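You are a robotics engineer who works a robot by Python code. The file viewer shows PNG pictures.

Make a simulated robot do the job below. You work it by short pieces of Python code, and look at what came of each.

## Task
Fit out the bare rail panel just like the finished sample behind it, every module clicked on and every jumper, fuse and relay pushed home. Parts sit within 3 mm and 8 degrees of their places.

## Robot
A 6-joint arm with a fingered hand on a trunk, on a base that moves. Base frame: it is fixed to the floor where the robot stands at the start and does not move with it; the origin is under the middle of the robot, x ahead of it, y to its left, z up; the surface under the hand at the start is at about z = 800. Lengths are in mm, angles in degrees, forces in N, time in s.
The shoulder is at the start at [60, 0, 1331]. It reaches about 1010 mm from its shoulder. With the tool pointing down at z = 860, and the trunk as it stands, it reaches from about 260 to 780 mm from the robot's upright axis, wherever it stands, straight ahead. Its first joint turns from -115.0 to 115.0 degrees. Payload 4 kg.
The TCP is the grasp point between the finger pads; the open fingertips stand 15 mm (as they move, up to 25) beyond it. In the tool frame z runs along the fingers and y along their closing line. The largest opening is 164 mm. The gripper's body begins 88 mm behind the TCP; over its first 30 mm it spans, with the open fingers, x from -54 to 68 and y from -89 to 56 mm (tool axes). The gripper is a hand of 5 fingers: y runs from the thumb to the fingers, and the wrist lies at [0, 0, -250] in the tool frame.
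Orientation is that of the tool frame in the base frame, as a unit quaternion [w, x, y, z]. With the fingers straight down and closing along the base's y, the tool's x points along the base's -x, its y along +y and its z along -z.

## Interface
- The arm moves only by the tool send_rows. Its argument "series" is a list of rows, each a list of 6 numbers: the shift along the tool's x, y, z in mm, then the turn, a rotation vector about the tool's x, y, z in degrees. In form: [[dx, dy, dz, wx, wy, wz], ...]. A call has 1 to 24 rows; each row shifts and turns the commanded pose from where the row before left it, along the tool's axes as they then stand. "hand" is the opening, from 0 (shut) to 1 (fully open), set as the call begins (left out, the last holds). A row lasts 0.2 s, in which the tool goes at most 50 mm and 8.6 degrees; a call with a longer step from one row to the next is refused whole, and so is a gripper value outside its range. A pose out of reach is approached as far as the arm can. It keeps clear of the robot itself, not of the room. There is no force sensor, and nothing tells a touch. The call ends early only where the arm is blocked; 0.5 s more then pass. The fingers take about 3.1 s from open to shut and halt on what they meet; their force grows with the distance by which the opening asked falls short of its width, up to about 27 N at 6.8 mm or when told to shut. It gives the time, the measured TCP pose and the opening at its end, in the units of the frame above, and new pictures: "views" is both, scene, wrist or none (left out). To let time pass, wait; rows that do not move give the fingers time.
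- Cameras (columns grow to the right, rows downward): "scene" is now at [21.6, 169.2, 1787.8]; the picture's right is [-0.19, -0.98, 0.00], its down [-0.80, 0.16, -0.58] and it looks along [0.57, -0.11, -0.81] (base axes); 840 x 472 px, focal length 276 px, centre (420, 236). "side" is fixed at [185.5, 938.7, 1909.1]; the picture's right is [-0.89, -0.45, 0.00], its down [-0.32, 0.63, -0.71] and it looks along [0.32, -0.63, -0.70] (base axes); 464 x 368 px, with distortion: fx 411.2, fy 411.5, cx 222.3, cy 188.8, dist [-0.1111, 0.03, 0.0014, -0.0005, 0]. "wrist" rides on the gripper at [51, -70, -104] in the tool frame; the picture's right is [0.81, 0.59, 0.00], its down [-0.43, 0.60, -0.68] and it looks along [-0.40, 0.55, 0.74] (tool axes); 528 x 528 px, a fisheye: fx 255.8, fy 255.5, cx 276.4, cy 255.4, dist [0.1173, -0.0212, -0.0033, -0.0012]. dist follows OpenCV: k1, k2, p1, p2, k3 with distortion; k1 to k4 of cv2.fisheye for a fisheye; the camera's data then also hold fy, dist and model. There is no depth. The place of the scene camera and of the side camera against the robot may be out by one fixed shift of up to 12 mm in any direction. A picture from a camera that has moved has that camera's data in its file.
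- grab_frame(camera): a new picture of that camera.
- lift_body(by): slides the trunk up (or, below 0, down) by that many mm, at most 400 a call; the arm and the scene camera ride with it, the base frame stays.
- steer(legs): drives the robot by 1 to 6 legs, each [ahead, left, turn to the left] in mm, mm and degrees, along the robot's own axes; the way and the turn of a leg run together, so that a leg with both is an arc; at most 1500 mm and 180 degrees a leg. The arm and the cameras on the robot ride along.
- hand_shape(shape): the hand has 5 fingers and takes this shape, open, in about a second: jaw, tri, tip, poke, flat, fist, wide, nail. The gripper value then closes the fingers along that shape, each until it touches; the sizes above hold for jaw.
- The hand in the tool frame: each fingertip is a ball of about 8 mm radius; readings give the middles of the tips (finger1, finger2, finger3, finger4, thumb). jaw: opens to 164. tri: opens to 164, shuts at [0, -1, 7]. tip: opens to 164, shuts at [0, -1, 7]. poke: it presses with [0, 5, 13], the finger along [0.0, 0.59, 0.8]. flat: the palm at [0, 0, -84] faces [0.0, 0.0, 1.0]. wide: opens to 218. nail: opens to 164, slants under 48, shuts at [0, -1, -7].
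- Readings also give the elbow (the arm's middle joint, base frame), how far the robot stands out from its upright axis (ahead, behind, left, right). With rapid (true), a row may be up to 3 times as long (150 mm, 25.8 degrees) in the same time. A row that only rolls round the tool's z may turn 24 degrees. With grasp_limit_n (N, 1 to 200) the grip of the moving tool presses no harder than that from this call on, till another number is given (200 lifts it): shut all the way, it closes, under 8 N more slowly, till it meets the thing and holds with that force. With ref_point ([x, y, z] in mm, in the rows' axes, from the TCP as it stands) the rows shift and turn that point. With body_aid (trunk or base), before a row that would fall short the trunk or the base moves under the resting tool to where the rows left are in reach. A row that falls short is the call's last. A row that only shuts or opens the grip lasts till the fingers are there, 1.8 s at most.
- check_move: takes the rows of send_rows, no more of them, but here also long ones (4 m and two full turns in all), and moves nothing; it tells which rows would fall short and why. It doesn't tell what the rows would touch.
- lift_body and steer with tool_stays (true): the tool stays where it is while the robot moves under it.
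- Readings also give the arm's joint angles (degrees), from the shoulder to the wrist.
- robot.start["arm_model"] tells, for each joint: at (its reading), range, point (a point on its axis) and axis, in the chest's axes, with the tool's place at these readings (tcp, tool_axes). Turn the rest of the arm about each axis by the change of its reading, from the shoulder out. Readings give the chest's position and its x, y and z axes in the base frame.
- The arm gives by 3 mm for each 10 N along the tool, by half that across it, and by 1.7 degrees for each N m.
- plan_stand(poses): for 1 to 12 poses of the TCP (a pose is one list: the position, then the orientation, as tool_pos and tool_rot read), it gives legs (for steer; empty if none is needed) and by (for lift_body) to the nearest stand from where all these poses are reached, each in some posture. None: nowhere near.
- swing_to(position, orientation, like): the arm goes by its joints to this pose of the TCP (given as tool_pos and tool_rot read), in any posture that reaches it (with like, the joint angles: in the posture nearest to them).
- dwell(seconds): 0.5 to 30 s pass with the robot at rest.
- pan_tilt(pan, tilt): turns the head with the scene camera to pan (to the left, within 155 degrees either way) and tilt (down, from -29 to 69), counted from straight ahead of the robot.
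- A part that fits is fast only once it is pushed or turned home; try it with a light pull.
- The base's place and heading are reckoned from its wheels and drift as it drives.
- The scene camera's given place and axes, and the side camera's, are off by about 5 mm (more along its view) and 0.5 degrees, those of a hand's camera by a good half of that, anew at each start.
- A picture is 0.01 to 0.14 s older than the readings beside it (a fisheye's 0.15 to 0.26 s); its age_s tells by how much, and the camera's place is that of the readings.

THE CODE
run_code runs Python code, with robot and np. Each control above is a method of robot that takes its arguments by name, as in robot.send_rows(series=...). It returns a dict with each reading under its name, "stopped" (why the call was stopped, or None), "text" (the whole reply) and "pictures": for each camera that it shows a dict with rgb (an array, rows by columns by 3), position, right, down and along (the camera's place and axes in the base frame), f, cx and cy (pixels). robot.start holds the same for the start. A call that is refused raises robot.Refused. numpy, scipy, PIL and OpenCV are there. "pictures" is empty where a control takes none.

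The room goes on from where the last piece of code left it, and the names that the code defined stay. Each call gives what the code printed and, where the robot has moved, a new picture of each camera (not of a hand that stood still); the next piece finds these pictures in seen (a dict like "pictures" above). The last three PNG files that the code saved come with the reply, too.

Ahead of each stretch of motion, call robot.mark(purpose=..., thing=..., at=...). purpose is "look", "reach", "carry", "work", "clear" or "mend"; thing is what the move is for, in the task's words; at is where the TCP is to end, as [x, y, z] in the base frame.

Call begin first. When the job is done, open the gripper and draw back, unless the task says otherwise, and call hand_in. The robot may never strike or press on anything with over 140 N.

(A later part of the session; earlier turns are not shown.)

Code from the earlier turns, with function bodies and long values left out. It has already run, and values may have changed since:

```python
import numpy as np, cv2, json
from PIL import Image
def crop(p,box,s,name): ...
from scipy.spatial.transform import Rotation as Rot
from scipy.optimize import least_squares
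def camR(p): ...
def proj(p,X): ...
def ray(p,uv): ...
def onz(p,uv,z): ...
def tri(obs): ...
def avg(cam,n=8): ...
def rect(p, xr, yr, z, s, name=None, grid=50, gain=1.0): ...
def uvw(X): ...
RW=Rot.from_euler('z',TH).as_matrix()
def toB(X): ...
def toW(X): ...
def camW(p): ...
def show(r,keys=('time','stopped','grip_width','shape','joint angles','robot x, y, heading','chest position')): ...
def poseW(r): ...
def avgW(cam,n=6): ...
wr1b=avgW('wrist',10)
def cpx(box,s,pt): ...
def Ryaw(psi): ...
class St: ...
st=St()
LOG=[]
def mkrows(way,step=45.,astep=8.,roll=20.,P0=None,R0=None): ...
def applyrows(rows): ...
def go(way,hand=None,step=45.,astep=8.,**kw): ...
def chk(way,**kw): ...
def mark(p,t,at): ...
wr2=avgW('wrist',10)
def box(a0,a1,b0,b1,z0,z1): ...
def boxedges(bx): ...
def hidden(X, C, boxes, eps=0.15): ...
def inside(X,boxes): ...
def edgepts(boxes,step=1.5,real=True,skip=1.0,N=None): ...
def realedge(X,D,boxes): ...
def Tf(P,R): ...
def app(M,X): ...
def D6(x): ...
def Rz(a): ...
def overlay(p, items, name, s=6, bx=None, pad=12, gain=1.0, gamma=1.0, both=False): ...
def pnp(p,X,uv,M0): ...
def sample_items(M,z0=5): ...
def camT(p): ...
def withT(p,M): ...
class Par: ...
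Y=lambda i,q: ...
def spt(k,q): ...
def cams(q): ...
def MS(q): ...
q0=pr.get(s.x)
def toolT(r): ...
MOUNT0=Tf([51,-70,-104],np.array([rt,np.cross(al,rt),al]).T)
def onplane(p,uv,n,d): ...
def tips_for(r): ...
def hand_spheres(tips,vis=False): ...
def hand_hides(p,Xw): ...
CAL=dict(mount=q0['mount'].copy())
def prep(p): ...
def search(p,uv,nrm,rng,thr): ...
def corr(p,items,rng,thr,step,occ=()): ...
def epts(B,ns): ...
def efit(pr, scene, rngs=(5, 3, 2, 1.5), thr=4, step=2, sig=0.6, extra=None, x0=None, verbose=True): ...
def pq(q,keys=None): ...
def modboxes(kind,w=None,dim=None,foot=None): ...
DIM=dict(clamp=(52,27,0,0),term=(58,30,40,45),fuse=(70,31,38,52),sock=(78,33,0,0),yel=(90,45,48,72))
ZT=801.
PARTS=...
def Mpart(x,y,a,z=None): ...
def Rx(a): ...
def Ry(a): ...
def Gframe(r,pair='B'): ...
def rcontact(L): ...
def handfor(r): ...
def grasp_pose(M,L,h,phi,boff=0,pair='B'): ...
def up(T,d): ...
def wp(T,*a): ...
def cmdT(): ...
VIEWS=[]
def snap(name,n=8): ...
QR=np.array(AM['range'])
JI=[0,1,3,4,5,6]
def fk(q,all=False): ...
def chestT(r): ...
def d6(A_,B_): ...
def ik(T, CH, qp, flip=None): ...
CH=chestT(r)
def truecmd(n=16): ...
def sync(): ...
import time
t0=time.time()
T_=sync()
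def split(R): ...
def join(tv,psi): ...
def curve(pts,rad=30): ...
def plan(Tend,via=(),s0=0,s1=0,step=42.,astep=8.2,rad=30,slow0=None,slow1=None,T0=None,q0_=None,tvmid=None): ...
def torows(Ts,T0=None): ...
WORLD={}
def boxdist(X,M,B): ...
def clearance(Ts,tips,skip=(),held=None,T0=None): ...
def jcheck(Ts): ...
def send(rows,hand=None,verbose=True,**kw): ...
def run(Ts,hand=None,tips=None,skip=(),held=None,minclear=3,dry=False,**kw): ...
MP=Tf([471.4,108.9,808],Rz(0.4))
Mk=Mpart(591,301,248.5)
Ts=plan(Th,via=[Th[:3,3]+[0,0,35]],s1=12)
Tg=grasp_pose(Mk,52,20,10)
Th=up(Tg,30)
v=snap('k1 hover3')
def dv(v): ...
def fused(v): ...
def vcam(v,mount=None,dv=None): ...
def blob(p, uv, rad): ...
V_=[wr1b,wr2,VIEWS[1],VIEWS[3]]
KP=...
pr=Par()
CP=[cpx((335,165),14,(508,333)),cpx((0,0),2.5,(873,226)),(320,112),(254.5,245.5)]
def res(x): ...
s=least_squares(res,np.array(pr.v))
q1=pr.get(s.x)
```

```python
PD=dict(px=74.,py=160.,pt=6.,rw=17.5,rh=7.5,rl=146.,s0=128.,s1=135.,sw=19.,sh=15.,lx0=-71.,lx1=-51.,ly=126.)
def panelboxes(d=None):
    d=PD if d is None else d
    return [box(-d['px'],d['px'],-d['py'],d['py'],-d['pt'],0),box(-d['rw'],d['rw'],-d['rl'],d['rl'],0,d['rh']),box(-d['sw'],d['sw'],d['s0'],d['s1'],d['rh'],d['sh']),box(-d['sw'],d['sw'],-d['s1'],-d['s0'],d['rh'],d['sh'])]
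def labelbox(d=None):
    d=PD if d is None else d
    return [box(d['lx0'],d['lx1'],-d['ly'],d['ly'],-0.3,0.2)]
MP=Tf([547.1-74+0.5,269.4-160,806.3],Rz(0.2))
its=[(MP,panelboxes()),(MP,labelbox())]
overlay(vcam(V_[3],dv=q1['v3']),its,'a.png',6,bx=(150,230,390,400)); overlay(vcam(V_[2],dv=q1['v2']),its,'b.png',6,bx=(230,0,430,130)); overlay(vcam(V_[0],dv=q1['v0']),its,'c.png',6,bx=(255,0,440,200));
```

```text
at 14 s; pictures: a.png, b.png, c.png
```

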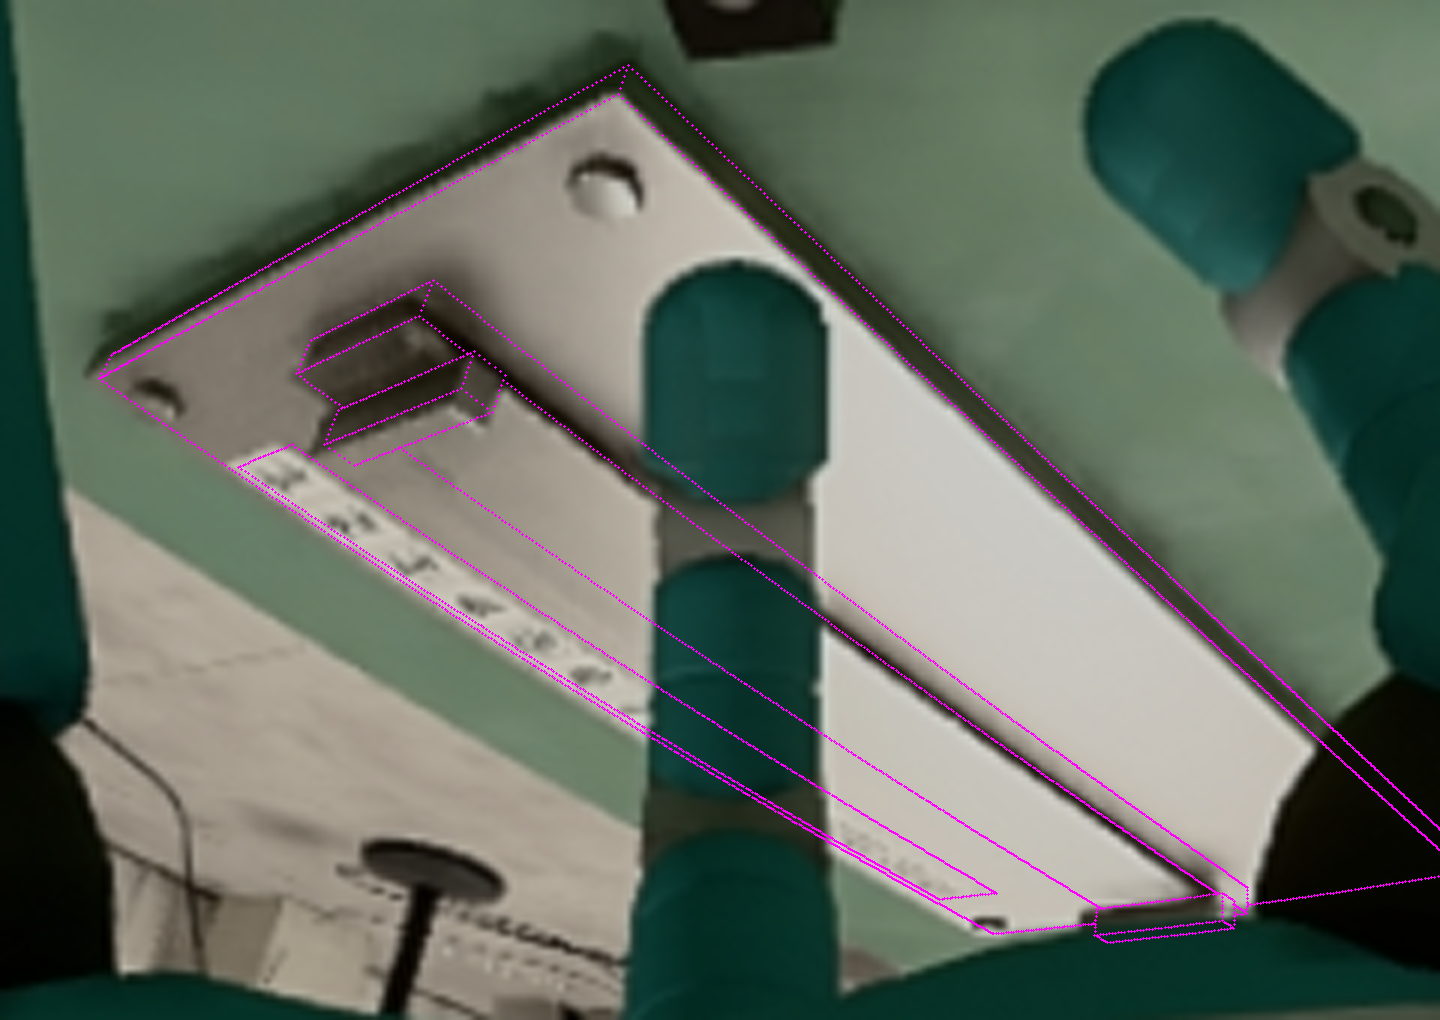

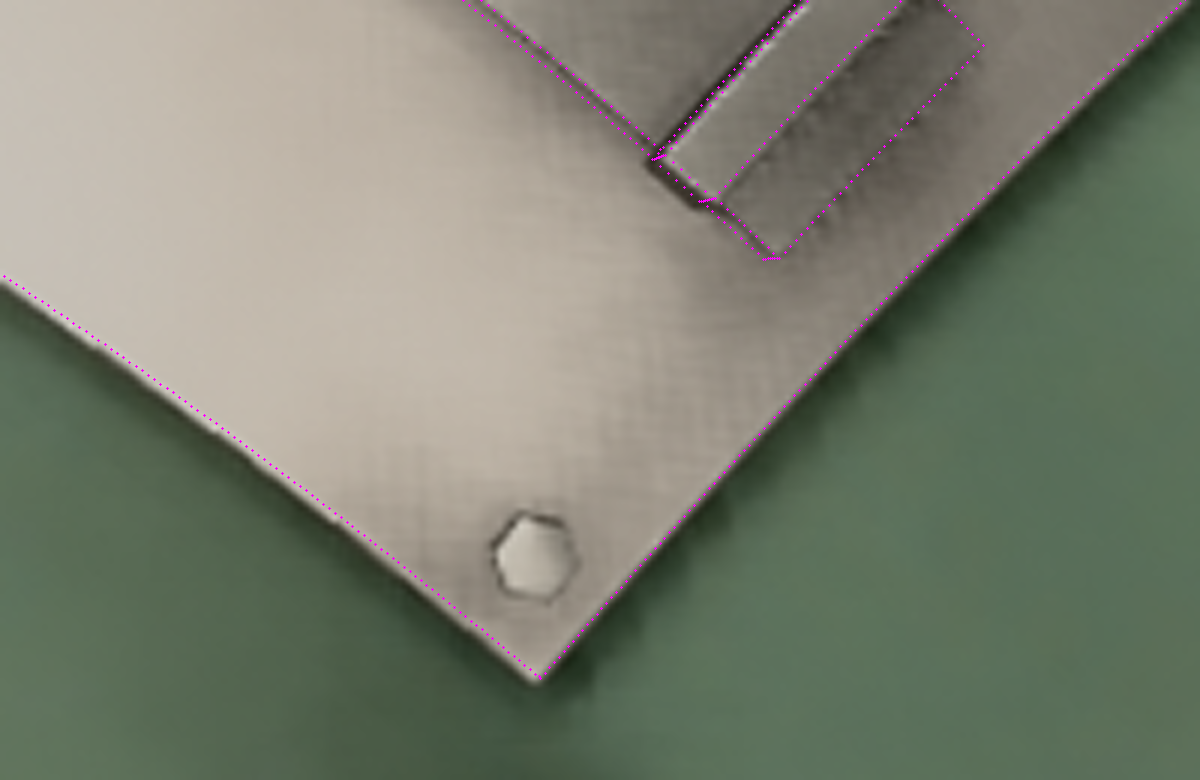

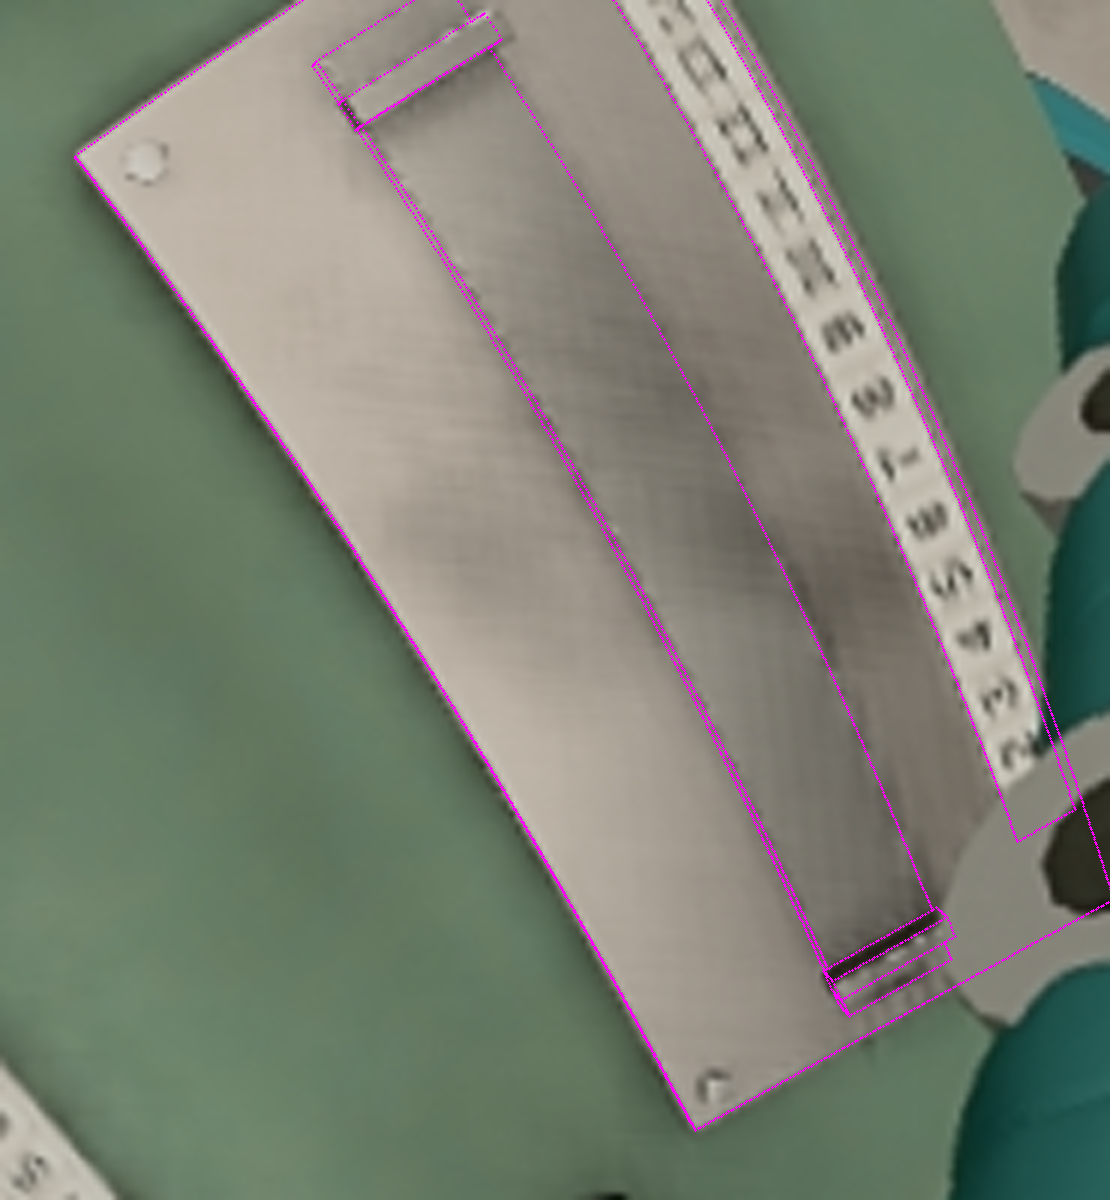

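```python
PD.update(px=75.,ft=2.,sw=19.5,sh=16.)
def panelboxes(d=None):
    d=PD if d is None else d
    return [box(-d['px'],d['px'],-d['py'],d['py'],-d['pt'],0),box(-d['rw'],d['rw'],-d['rl'],d['rl'],d['rh']-d['ft'],d['rh']),box(-d['sw'],d['sw'],d['s0'],d['s1'],d['rh'],d['sh']),box(-d['sw'],d['sw'],-d['s1'],-d['s0'],d['rh'],d['sh'])]
pr=Par(); pr.add('mount',np.zeros(6),[2.5]*3+[.35]*3)
for i in range(4): pr.add('v%d'%i,np.zeros(6),[.5]*3+[.08]*3)
pr.add('K',[594,302.3,68],[3,3,3]); pr.add('zt',800.3,1.5); pr.add('dim',[52,27],2); pr.add('w',8.7,.5); pr.add('foot',[5,25,18.3],[1,1.5,1]); pr.add('P',[472.6,109.4,0.1],[2,2,.5])
for k,sg in dict(px=1,py=1.5,pt=.7,rw=.3,rh=1,ft=.5,rl=2,s0=1.5,s1=1.5,sw=1.5,sh=2,lx0=1.5,lx1=1.5,ly=1).items(): pr.add(k,PD[k],sg)
labf=lambda X,D:X[:,2]>0.1
def scene(q):
    M=Mpart(*q['P'],z=q['zt']+q['pt']); its=[(M,panelboxes(q)),(M,labelbox(q),labf),(Mpart(*q['K'],z=q['zt']),modboxes('clamp',q['w'],(*q['dim'],0,0),q['foot']))]
    return [(vcam(v_,q['mount'],q['v%d'%i]),its,[]) for i,v_ in enumerate(V_)]
def extra(q):
    return np.concatenate([(proj(vcam(v_,q['mount'],q['v%d'%i]),app(Mpart(*q['K'],z=q['zt']),np.array([[-16,0,q['dim'][1]+.5],[16,0,q['dim'][1]+.5]])))-np.array(KP[i])).ravel()/0.25 for i,v_ in enumerate(V_)])
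x0=np.array(pr.v); x0[:30]=s.x[:30]
t0=time.time(); q2=efit(pr,scene,(3,2,1.5,1.5),x0=x0,step=3,extra=extra); pq(q2); print(time.time()-t0,np.round(extra(q2),1))
sc=scene(q2); print('cam in tool',(MOUNT0@D6(q2['mount']))[:3,3])
overlay(sc[3][0],sc[3][1],'a.png',6,bx=(150,135,390,400),gamma=.8); overlay(sc[2][0],sc[2][1],'b.png',5,bx=(230,0,430,230),gamma=.8);
```

```text
fit n=1390 median 0.13 px, inliers 0.95
   mount [1.98 3.56 2.91 0.02 0.22 0.3 ] +- [0.55 1.   1.07 0.09 0.13 0.14]
   v0 [-0.06 -0.15 -0.05  0.03  0.03  0.07] +- [0.45 0.44 0.44 0.07 0.07 0.05]
   v1 [ 0.14  0.86  0.62 -0.06  0.01  0.13] +- [0.36 0.36 0.39 0.07 0.07 0.05]
   v2 [ 0.02 -0.63 -0.76  0.03  0.03  0.13] +- [0.38 0.38 0.35 0.08 0.08 0.05]
   v3 [-0.14  0.12  0.18 -0.01 -0.05 -0.32] +- [0.49 0.49 0.41 0.07 0.07 0.05]
   K [594.02 302.38  67.63] +- [0.38 0.35 0.21]
   zt 800.0 +- 1.29
   dim [53.5  27.94] +- [0.25 0.22]
   w 8.59 +- 0.05
   foot [ 5.94 25.9  18.88] +- [0.45 0.28 0.47]
   P [ 4.7200e+02  1.1029e+02 -2.3000e-01] +- [0.67 0.56 0.17]
   px 75.13 +- 0.18
   py 160.37 +- 0.3
   pt 7.18 +- 0.17
   rw 17.27 +- 0.1
   rh 8.25 +- 0.23
   ft 1.27 +- 0.34
   rl 145.25 +- 0.3
   s0 128.06 +- 0.27
   s1 134.81 +- 0.27
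   sw 20.09 +- 0.19
   sh 18.04 +- 0.26
   lx0 -70.46 +- 0.24
   lx1 -51.26 +- 0.2
   ly 126.15 +- 0.49
15.506245136260986 [ 0.1 -0.7  0.3  0.  -0.   0.2 -0.7 -0.2  0.3 -0.4 -0.3  0.6 -1.3 -0.2
  0.3  0.6]
cam in tool [  49.90372595  -65.1200827  -104.25875457]
Traceback (most recent call last):
  File "code22", line 19, in <module>
    overlay(sc[3][0],sc[3][1],'a.png',6,bx=(150,135,390,400),gamma=.8); overlay(sc[2][0],sc[2][1],'b.png',5,bx=(230,0,430,230),gamma=.8);
    ~~~~~~~^^^^^^^^^^^^^^^^^^^^^^^^^^^^^^^^^^^^^^^^^^^^^^^^^^^^^^^^^^^
  File "code11", line 52, in overlay
    if len(it)>2: U.append(proj(p,app(M,np.array(it[2],float))))
                                        ~~~~~~~~^^^^^^^^^^^^^
TypeError: float() argument must be a string or a real number, not 'function'
at 14 s; pictures: none, as the robot has not moved
```

```python
_ov=overlay
def overlay(p,items,*a,**k): return _ov(p,[it[:2] for it in items],*a,**k)
CAL['mount']=q2['mount']; ZT=q2['zt']
for k in PD: PD[k]=q2[k]
MP=Mpart(*q2['P'],z=ZT+q2['pt']); WH=8.6; FOOT,FO,FI=6.,26.,18.7; DIM['clamp']=(53.5,28,0,0)
WORLD['panel']=(MP,panelboxes()); WORLD['table']=(np.eye(4),[box(330,1050,-515,723,770,ZT)])
def truetool(c): return camT(c)@np.linalg.inv(MOUNT0@D6(CAL['mount']))
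Mk=Mpart(*q2['K']); WORLD['k1']=(Mk,modboxes('clamp'))
Tt=truetool(sc[3][0]); Tg=grasp_pose(Mk,53.5,21,10); Tcmd=cmdT()@np.linalg.inv(Tt)@Tg
print(np.round(d6(cmdT(),Tcmd),2))
mark('reach','black end clamp',Tg[:3,3])
r=run(plan(Tcmd,via=[Tcmd[:3,3]+[0,0,16]],step=15,slow1=5),minclear=2)
v=snap('k1 at grasp',4)
r0=rcontact(53.5); print(r0,handfor(r0-4))
r=send([[0]*6]*3,hand=handfor(r0-4)); print(r['text'])
v=snap('k1 gripped'); dv(v)
overlay(vcam(v),[(Mk,modboxes('clamp'))],'a.png',4,bx=(170,140,390,330),gamma=0.7,both=True);
```

```text
[ -14.65   -7.61   33.6   -29.99   -9.74 -176.11]
22 rows; jmargin [102, 56, 4, -5, 61, 44] maxstep [0, 1, 1, 79, 2, 72] min|q6| 1 end [5, 42, 143, -169, 16, 78] 
  clear [(2.7, 'k1', 'f3', '59/66'), (4.6, 'table', 'f2', '66/66'), (7.0, 'panel', 'f1', '66/66'), (22.8, 'sample', 'f4', '64/66')]
would fall short: row 14, 15 (row 14: the arm can't take that pose from this posture; short by 2.0 mm and 8.0 degrees; another posture of the arm reaches the last pose; with body_aid the robot looks for a place from which the rows are in reach)
fingertips at the last pose, as now bent (base frame): [[534.0, 108.0, 819.0], [644.0, 137.0, 813.0], [691.0, 116.0, 822.0], [738.0, 18.0, 858.0], [635.0, 54.0, 822.0]]
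Traceback (most recent call last):
  File "code23", line 13, in <module>
    r=run(plan(Tcmd,via=[Tcmd[:3,3]+[0,0,16]],step=15,slow1=5),minclear=2)
  File "code18", line 90, in run
    if not t.startswith('every row') or cl[0][0]<minclear or jc=='UNREACHABLE': raise RuntimeError('check failed, not moved')
                                                                                ^^^^^^^^^^^^^^^^^^^^^^^^^^^^^^^^^^^^^^^^^^^^^
RuntimeError: check failed, not moved
at 14 s; pictures: scene, wrist, side
```

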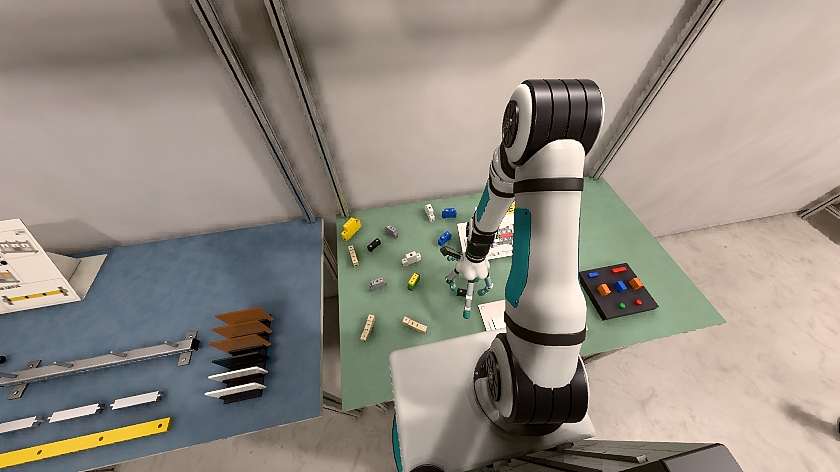

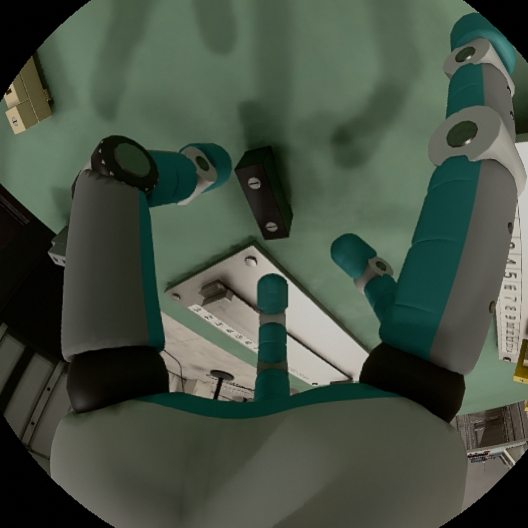

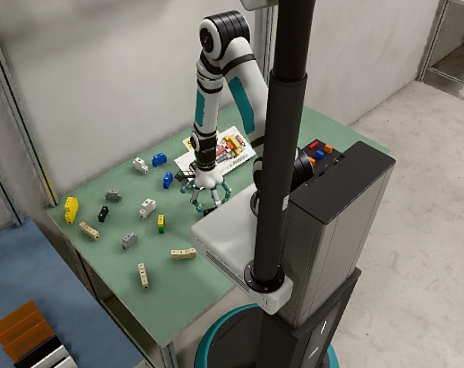

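```python
Mk=Mpart(q2['K'][0],q2['K'][1],q2['K'][2]+180)
Tg=grasp_pose(Mk,53.5,21,10); Tcmd=cmdT()@np.linalg.inv(Tt)@Tg
dd=d6(cmdT(),Tcmd); print(np.round(dd,2)); assert np.abs(dd[3:]).max()<10
mark('reach','black end clamp',Tg[:3,3])
r=run(plan(Tcmd,via=[Tcmd[:3,3]+[0,0,16]],step=15,slow1=5),minclear=2)
v=snap('k1 at grasp',4)
r0=rcontact(53.5); print(r0,handfor(r0-4))
r=send([[0]*6]*3,hand=handfor(r0-4)); print(r['text'])
v=snap('k1 gripped'); dv(v)
overlay(vcam(v),[(Mk,modboxes('clamp'))],'a.png',4,bx=(170,140,390,330),gamma=0.7,both=True);
```

```text
[ 8.13  0.28 29.22  0.09  0.34  1.08]
3 rows; jmargin [102, 60, 19, 157, 61, 94] maxstep [0, 3, 1, 1, 2, 0] min|q6| 18 end [10, 45, 127, 7, 18, 78] 
  clear [(5.1, 'table', 'f2', '9/9'), (7.0, 'k1', 'th', '6/9'), (23.6, 'panel', 'f3', '9/9'), (43.9, 'sample', 'f1', '9/9')]
t 15.3 cmd [605.4 297.7 825.4] err [-0.  -0.3  1. ] rot [0.06 0.21 0.24] grip 73.2 chest z 1242.2
36.54048370136698 0.3041522402605729
t 17.2 cmd [605.4 297.7 825.4] err [ 0.5 -0.7  1.1] rot [0.07 0.21 0.35] grip 50.1 chest z 1242.2
time: 17.2
tool_pos: [670.3, 77.7, 826.5]
tool_rot: [-0.043, 0.975, -0.205, -0.075]
grip_width: 50.1
shape: tip
fingertips: [[95.9, -30.9, 1.4], [11.5, 16.5, 2.0], [-18.6, 30.1, 6.6], [-99.5, -33.6, -0.1], [-0.8, -31.2, 5.5]]
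joint angles: [10.5, 44.4, 0.0, 126.8, 6.3, 18.5, 77.5]
elbow: [615.3, 104.0, 1468.1]
joints allow a turn about the tool's z of: [90.0, -250.0]
trunk travel left (down, up): [-769.0, 221.0]
robot x, y, heading: [318.4, 260.4, -19.7]
stands out: [497.0, 338.0, 308.0, 318.0]
chest position: [322.9, 258.1, 1242.2]
chest axes: [[0.9415, -0.3371, -0.0014], [0.3371, 0.9415, -0.0005], [0.0015, 0.0, 1.0]]
head pan, tilt: [-11.2, 54.5]
vs cmd: reading [ 0.34  0.63 -1.25 -0.   -0.23 -0.34] cam [-0.31 -0.33 -2.57 -0.19 -0.32 -0.15]
at 17 s; pictures: scene, wrist, side, a.png
```

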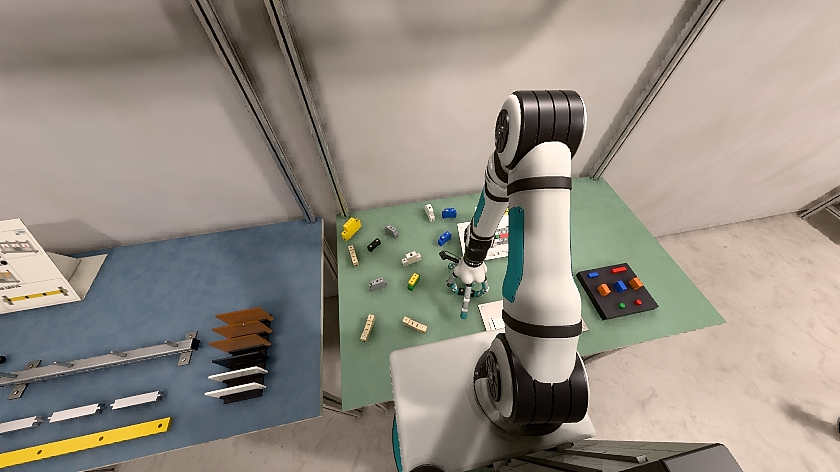

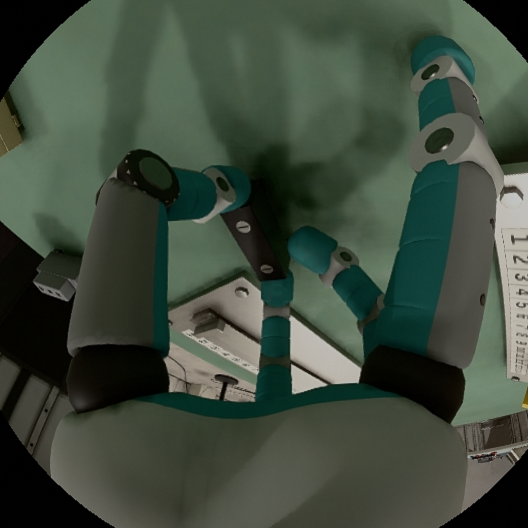

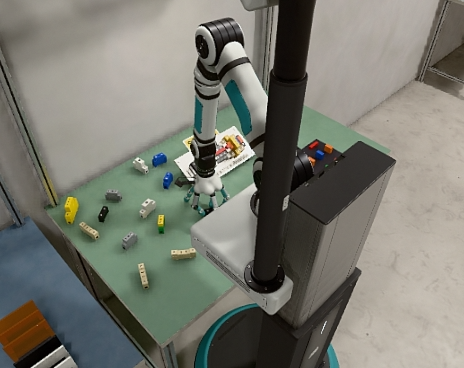

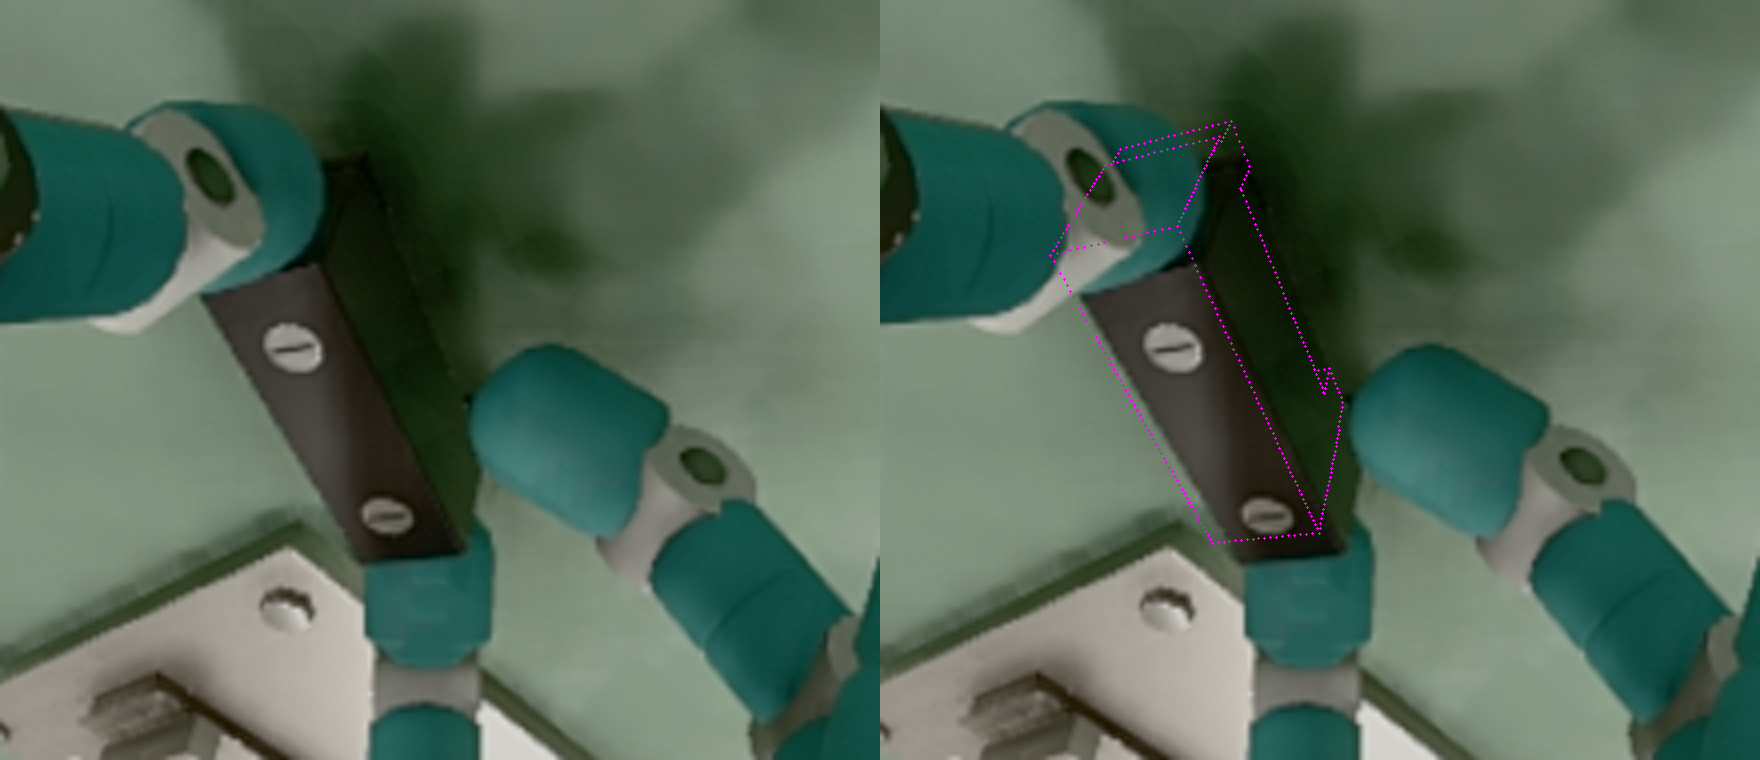

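```python
SCREW=dict(clamp=[[-16,0,28.5],[16,0,28.5]])
def fit_held(v,kind,H0,rngs=(8,5,3,2,1.5),sig=(3,3,2,4,3,3),pts=None,verbose=True):
    c=vcam(v); Tt=truetool(c); pr=Par(); pr.add('h',np.zeros(6),sig); B=modboxes(kind); off=Tf([0,0,DIM[kind][1]*0.7],np.eye(3)); offi=np.linalg.inv(off)
    Hq=lambda q:H0@off@D6(q['h'])@offi
    ex=None if pts is None else (lambda q:(proj(c,app(Tt@Hq(q),np.array(SCREW[kind])))-pts).ravel()/0.2)
    x0=np.zeros(6)
    if pts is not None: x0=least_squares(lambda x:np.r_[ex(dict(h=x)),x/np.array(sig)],x0).x
    q=efit(pr,lambda q:[(c,[(Tt@Hq(q),B)],[])],rngs,thr=2.5,extra=ex,x0=x0,verbose=verbose)
    if verbose: pq(q)
    return Hq(q)
def desc(M): return np.round(M[:3,3],2),np.round(Rot.from_matrix(M[:3,:3]).as_euler('xyz',degrees=True),2)
H0=np.linalg.inv(Tg)@Mk
pts=np.array([blob(v,(243,227),10),blob(v,(266.5,268.5),9)])
H=fit_held(v,'clamp',H0,(3,2,1.5),pts=pts); Mh=truetool(vcam(v))@H; print(desc(Mh),desc(Mk))
overlay(vcam(v),[(Mh,modboxes('clamp'))],'a.png',6,bx=(200,160,320,300),gamma=0.55,both=True);
print(np.round(app(np.linalg.inv(H),np.array(st.r['fingertips'])),1))
```

```text
fit n=157 median 0.22 px, inliers 0.84
   h [ 5.63  1.41 -1.1   1.97  0.43  1.75] +- [0.32 0.2  0.35 0.28 0.31 0.22]
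(array([594.15, 296.31, 799.89]), array([   2.07,    0.29, -110.6 ])) (array([594.02, 302.38, 800.  ]), array([   0.  ,    0.  , -112.37]))
[[-61.8  92.6   7.4]
 [  7.3  26.1  20.9]
 [ 28.8   0.6  21.7]
 [ -9.9 -91.4  48. ]
 [-35.1   0.8  22.7]]
at 17 s; pictures: a.png
```

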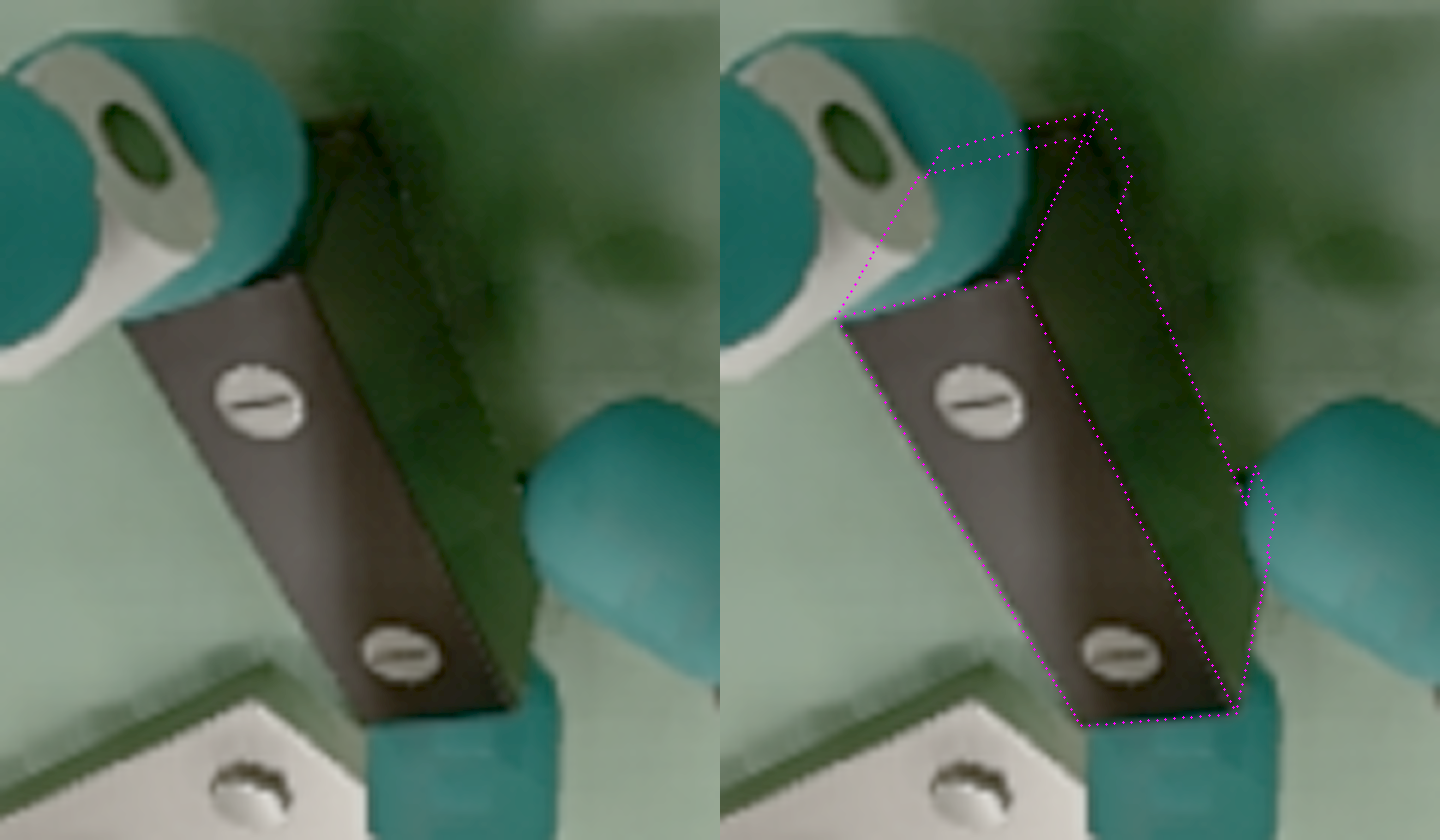

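```python
def tipov(v,name,s=5,bx=(170,130,400,340),gamma=0.7):
    ct=withT(v,MOUNT0@D6(CAL['mount'])); im=cv2.resize(np.ascontiguousarray(v['rgb'][bx[1]:bx[3],bx[0]:bx[2]]),None,fx=s,fy=s,interpolation=cv2.INTER_CUBIC); im=(255*(im/255.)**gamma).astype(np.uint8)
    for t in v['tips']:
        d=t-ct['position']; d/=np.linalg.norm(d); e1=np.cross(d,[0,0,1]); e1/=np.linalg.norm(e1); e2=np.cross(d,e1)
        for an in np.linspace(0,6.28,60):
            u=proj(ct,t+8*(np.cos(an)*e1+np.sin(an)*e2)); cv2.circle(im,(int((u[0]-bx[0]+.5)*s),int((u[1]-bx[1]+.5)*s)),1,(255,0,255),-1)
    Image.fromarray(im).save(name)
tipov(VIEWS[-1],'a.png'); tipov(VIEWS[-2],'b.png'); print(VIEWS[-2]['tips'])
```

```text
[[ 113.2  -36.2  -11.3]
 [  25.5   36.2    6.3]
 [ -25.4   36.1    6.2]
 [-113.2  -35.6  -11.1]
 [   0.   -43.9    6. ]]
at 17 s; pictures: a.png, b.png
```

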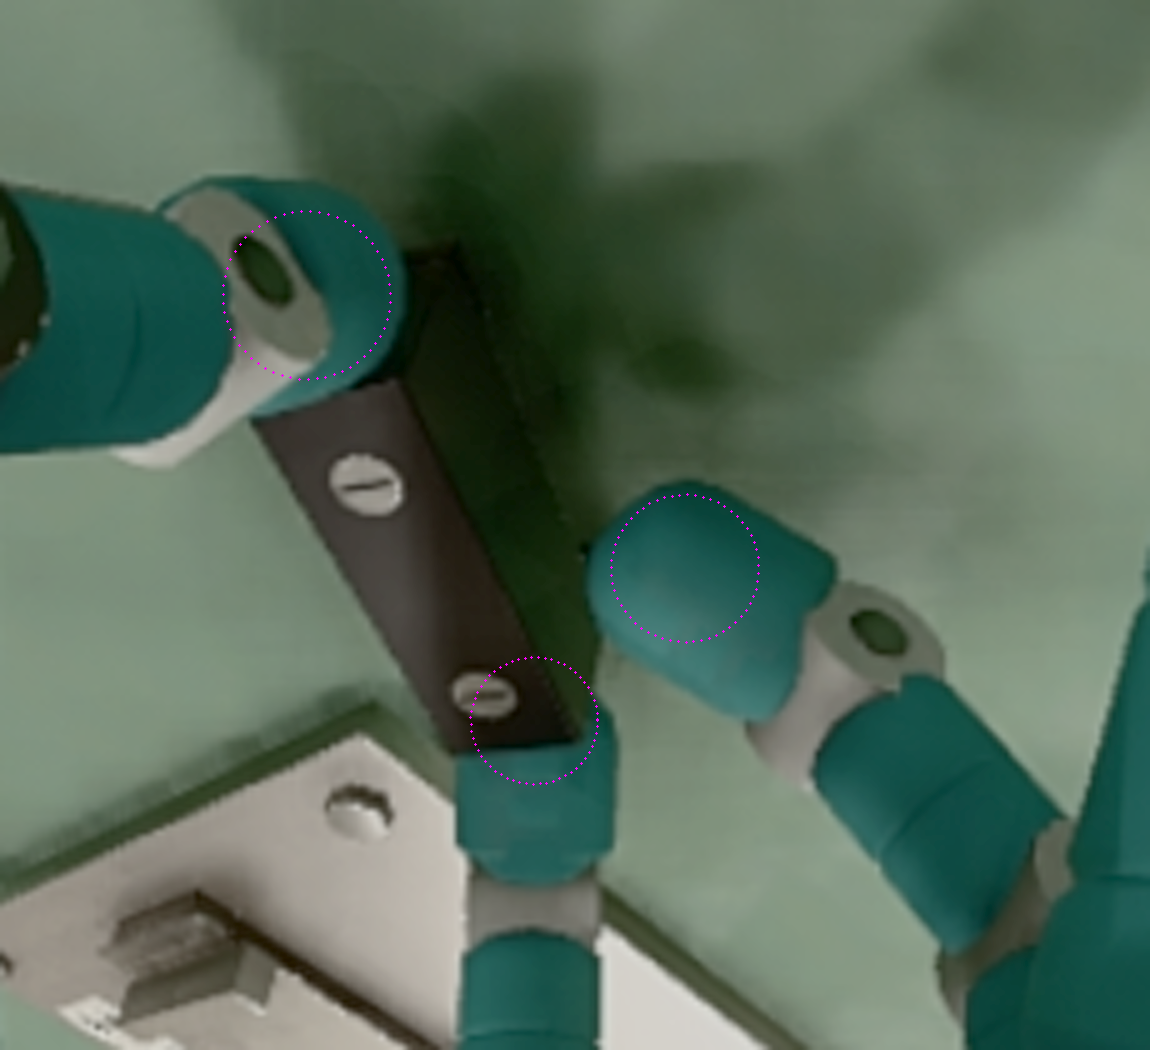

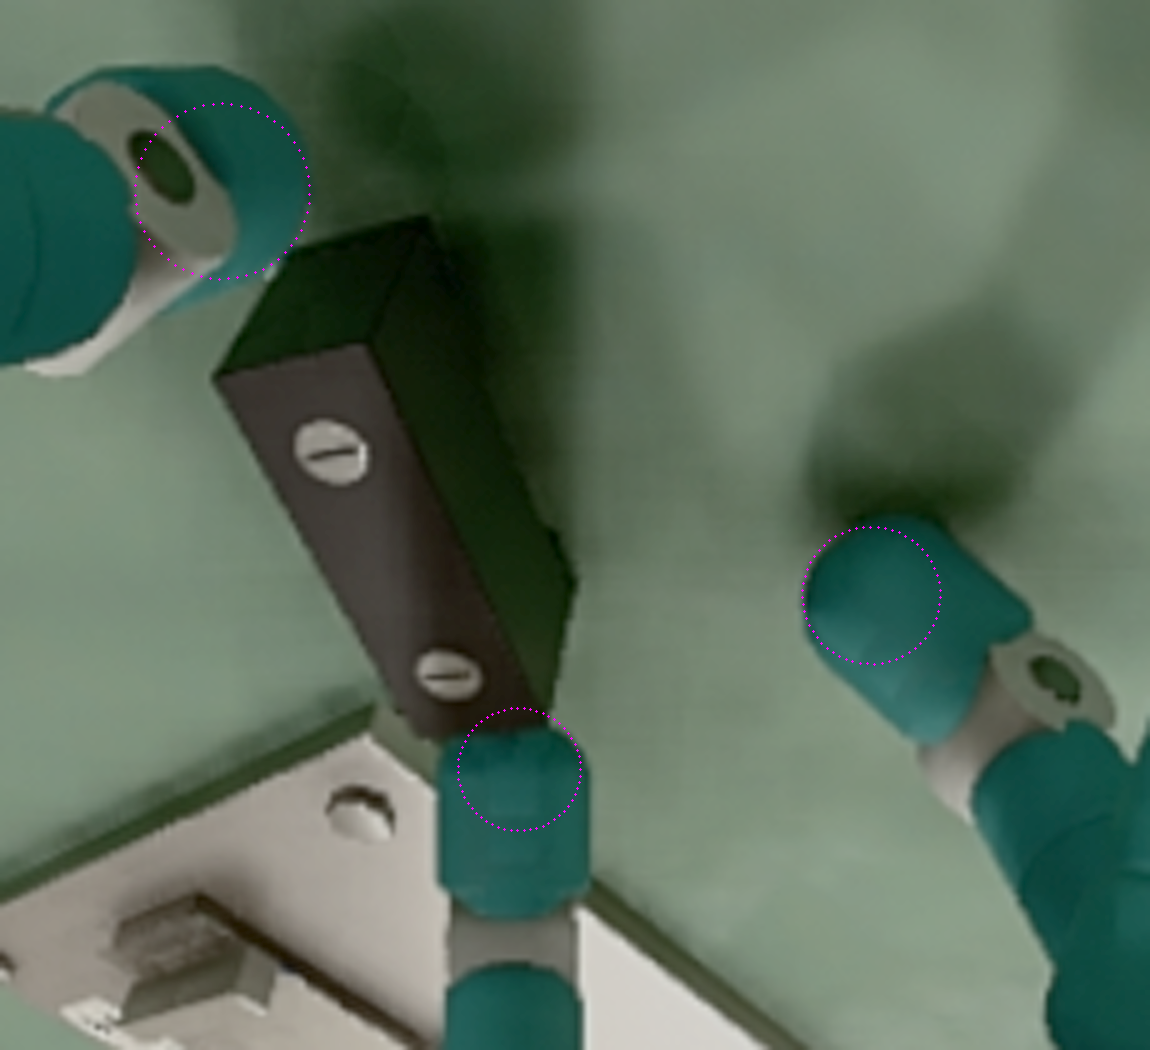

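```python
ZS=PD['rh']-FOOT   # seated foot height over the plate (estimate)
def slotM(i,dz=0,db=0,da=0): return MP@Tf([da,(7.5-i)*18.0-db,ZS+dz],Rz(180))
del WORLD['k1']
Mgoal=slotM(1,dz=20,db=3); Tp=Mgoal@np.linalg.inv(H); P0=st.P
Ts=plan(Tp,via=[P0+[0,0,42],Tp[:3,3]+[0,0,14]],s0=18,s1=8,slow0=10,slow1=8,step=30,tvmid=[4,0,0])
mark('carry','black end clamp',(slotM(1)@np.linalg.inv(H))[:3,3])
r=run(Ts,held=(H,modboxes('clamp')),minclear=-1.5)
print(r['fingertips'],r['joint angles'])
v=snap('k1 over slot'); dv(v); c=vcam(v)
overlay(c,[(truetool(c)@H,modboxes('clamp')),(MP,panelboxes())],'a.png',4,bx=(150,110,420,380),gamma=0.7); tipov(v,'b.png',4,bx=(150,110,420,380))
```

```text
11 rows; jmargin [69, 52, 2, 116, 60, 94] maxstep [4, 3, 3, 5, 2, 5] min|q6| 12 end [43, 36, 144, 48, 12, 73] 
  clear [(2.9, 'table', 'held', '1/33'), (6.9, 'panel', 'held', '33/33'), (20.9, 'sample', 'f1', '12/33'), (47.6, 'platform', 'palm', '30/33')]
t 19.9 cmd [477.8 213.  855.5] err [ 1.7 -1.   0.1] rot [-0.22 -0.05  0.18] grip 50.0 chest z 1241.8
[[92.3, -30.6, 1.8], [15.4, 20.9, 3.7], [-20.1, 30.2, 6.8], [-94.9, -31.0, 1.7], [0.2, -32.6, 6.2]] [43.1, 35.8, 0.0, 144.1, 46.2, 11.8, 74.4]
vs cmd: reading [ 1.42 -1.33 -0.27 -0.05  0.21 -0.19] cam [ 0.55  0.14  0.11 -0.17  0.02 -0.06]
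at 20 s; pictures: scene, wrist, side, a.png, b.png
```

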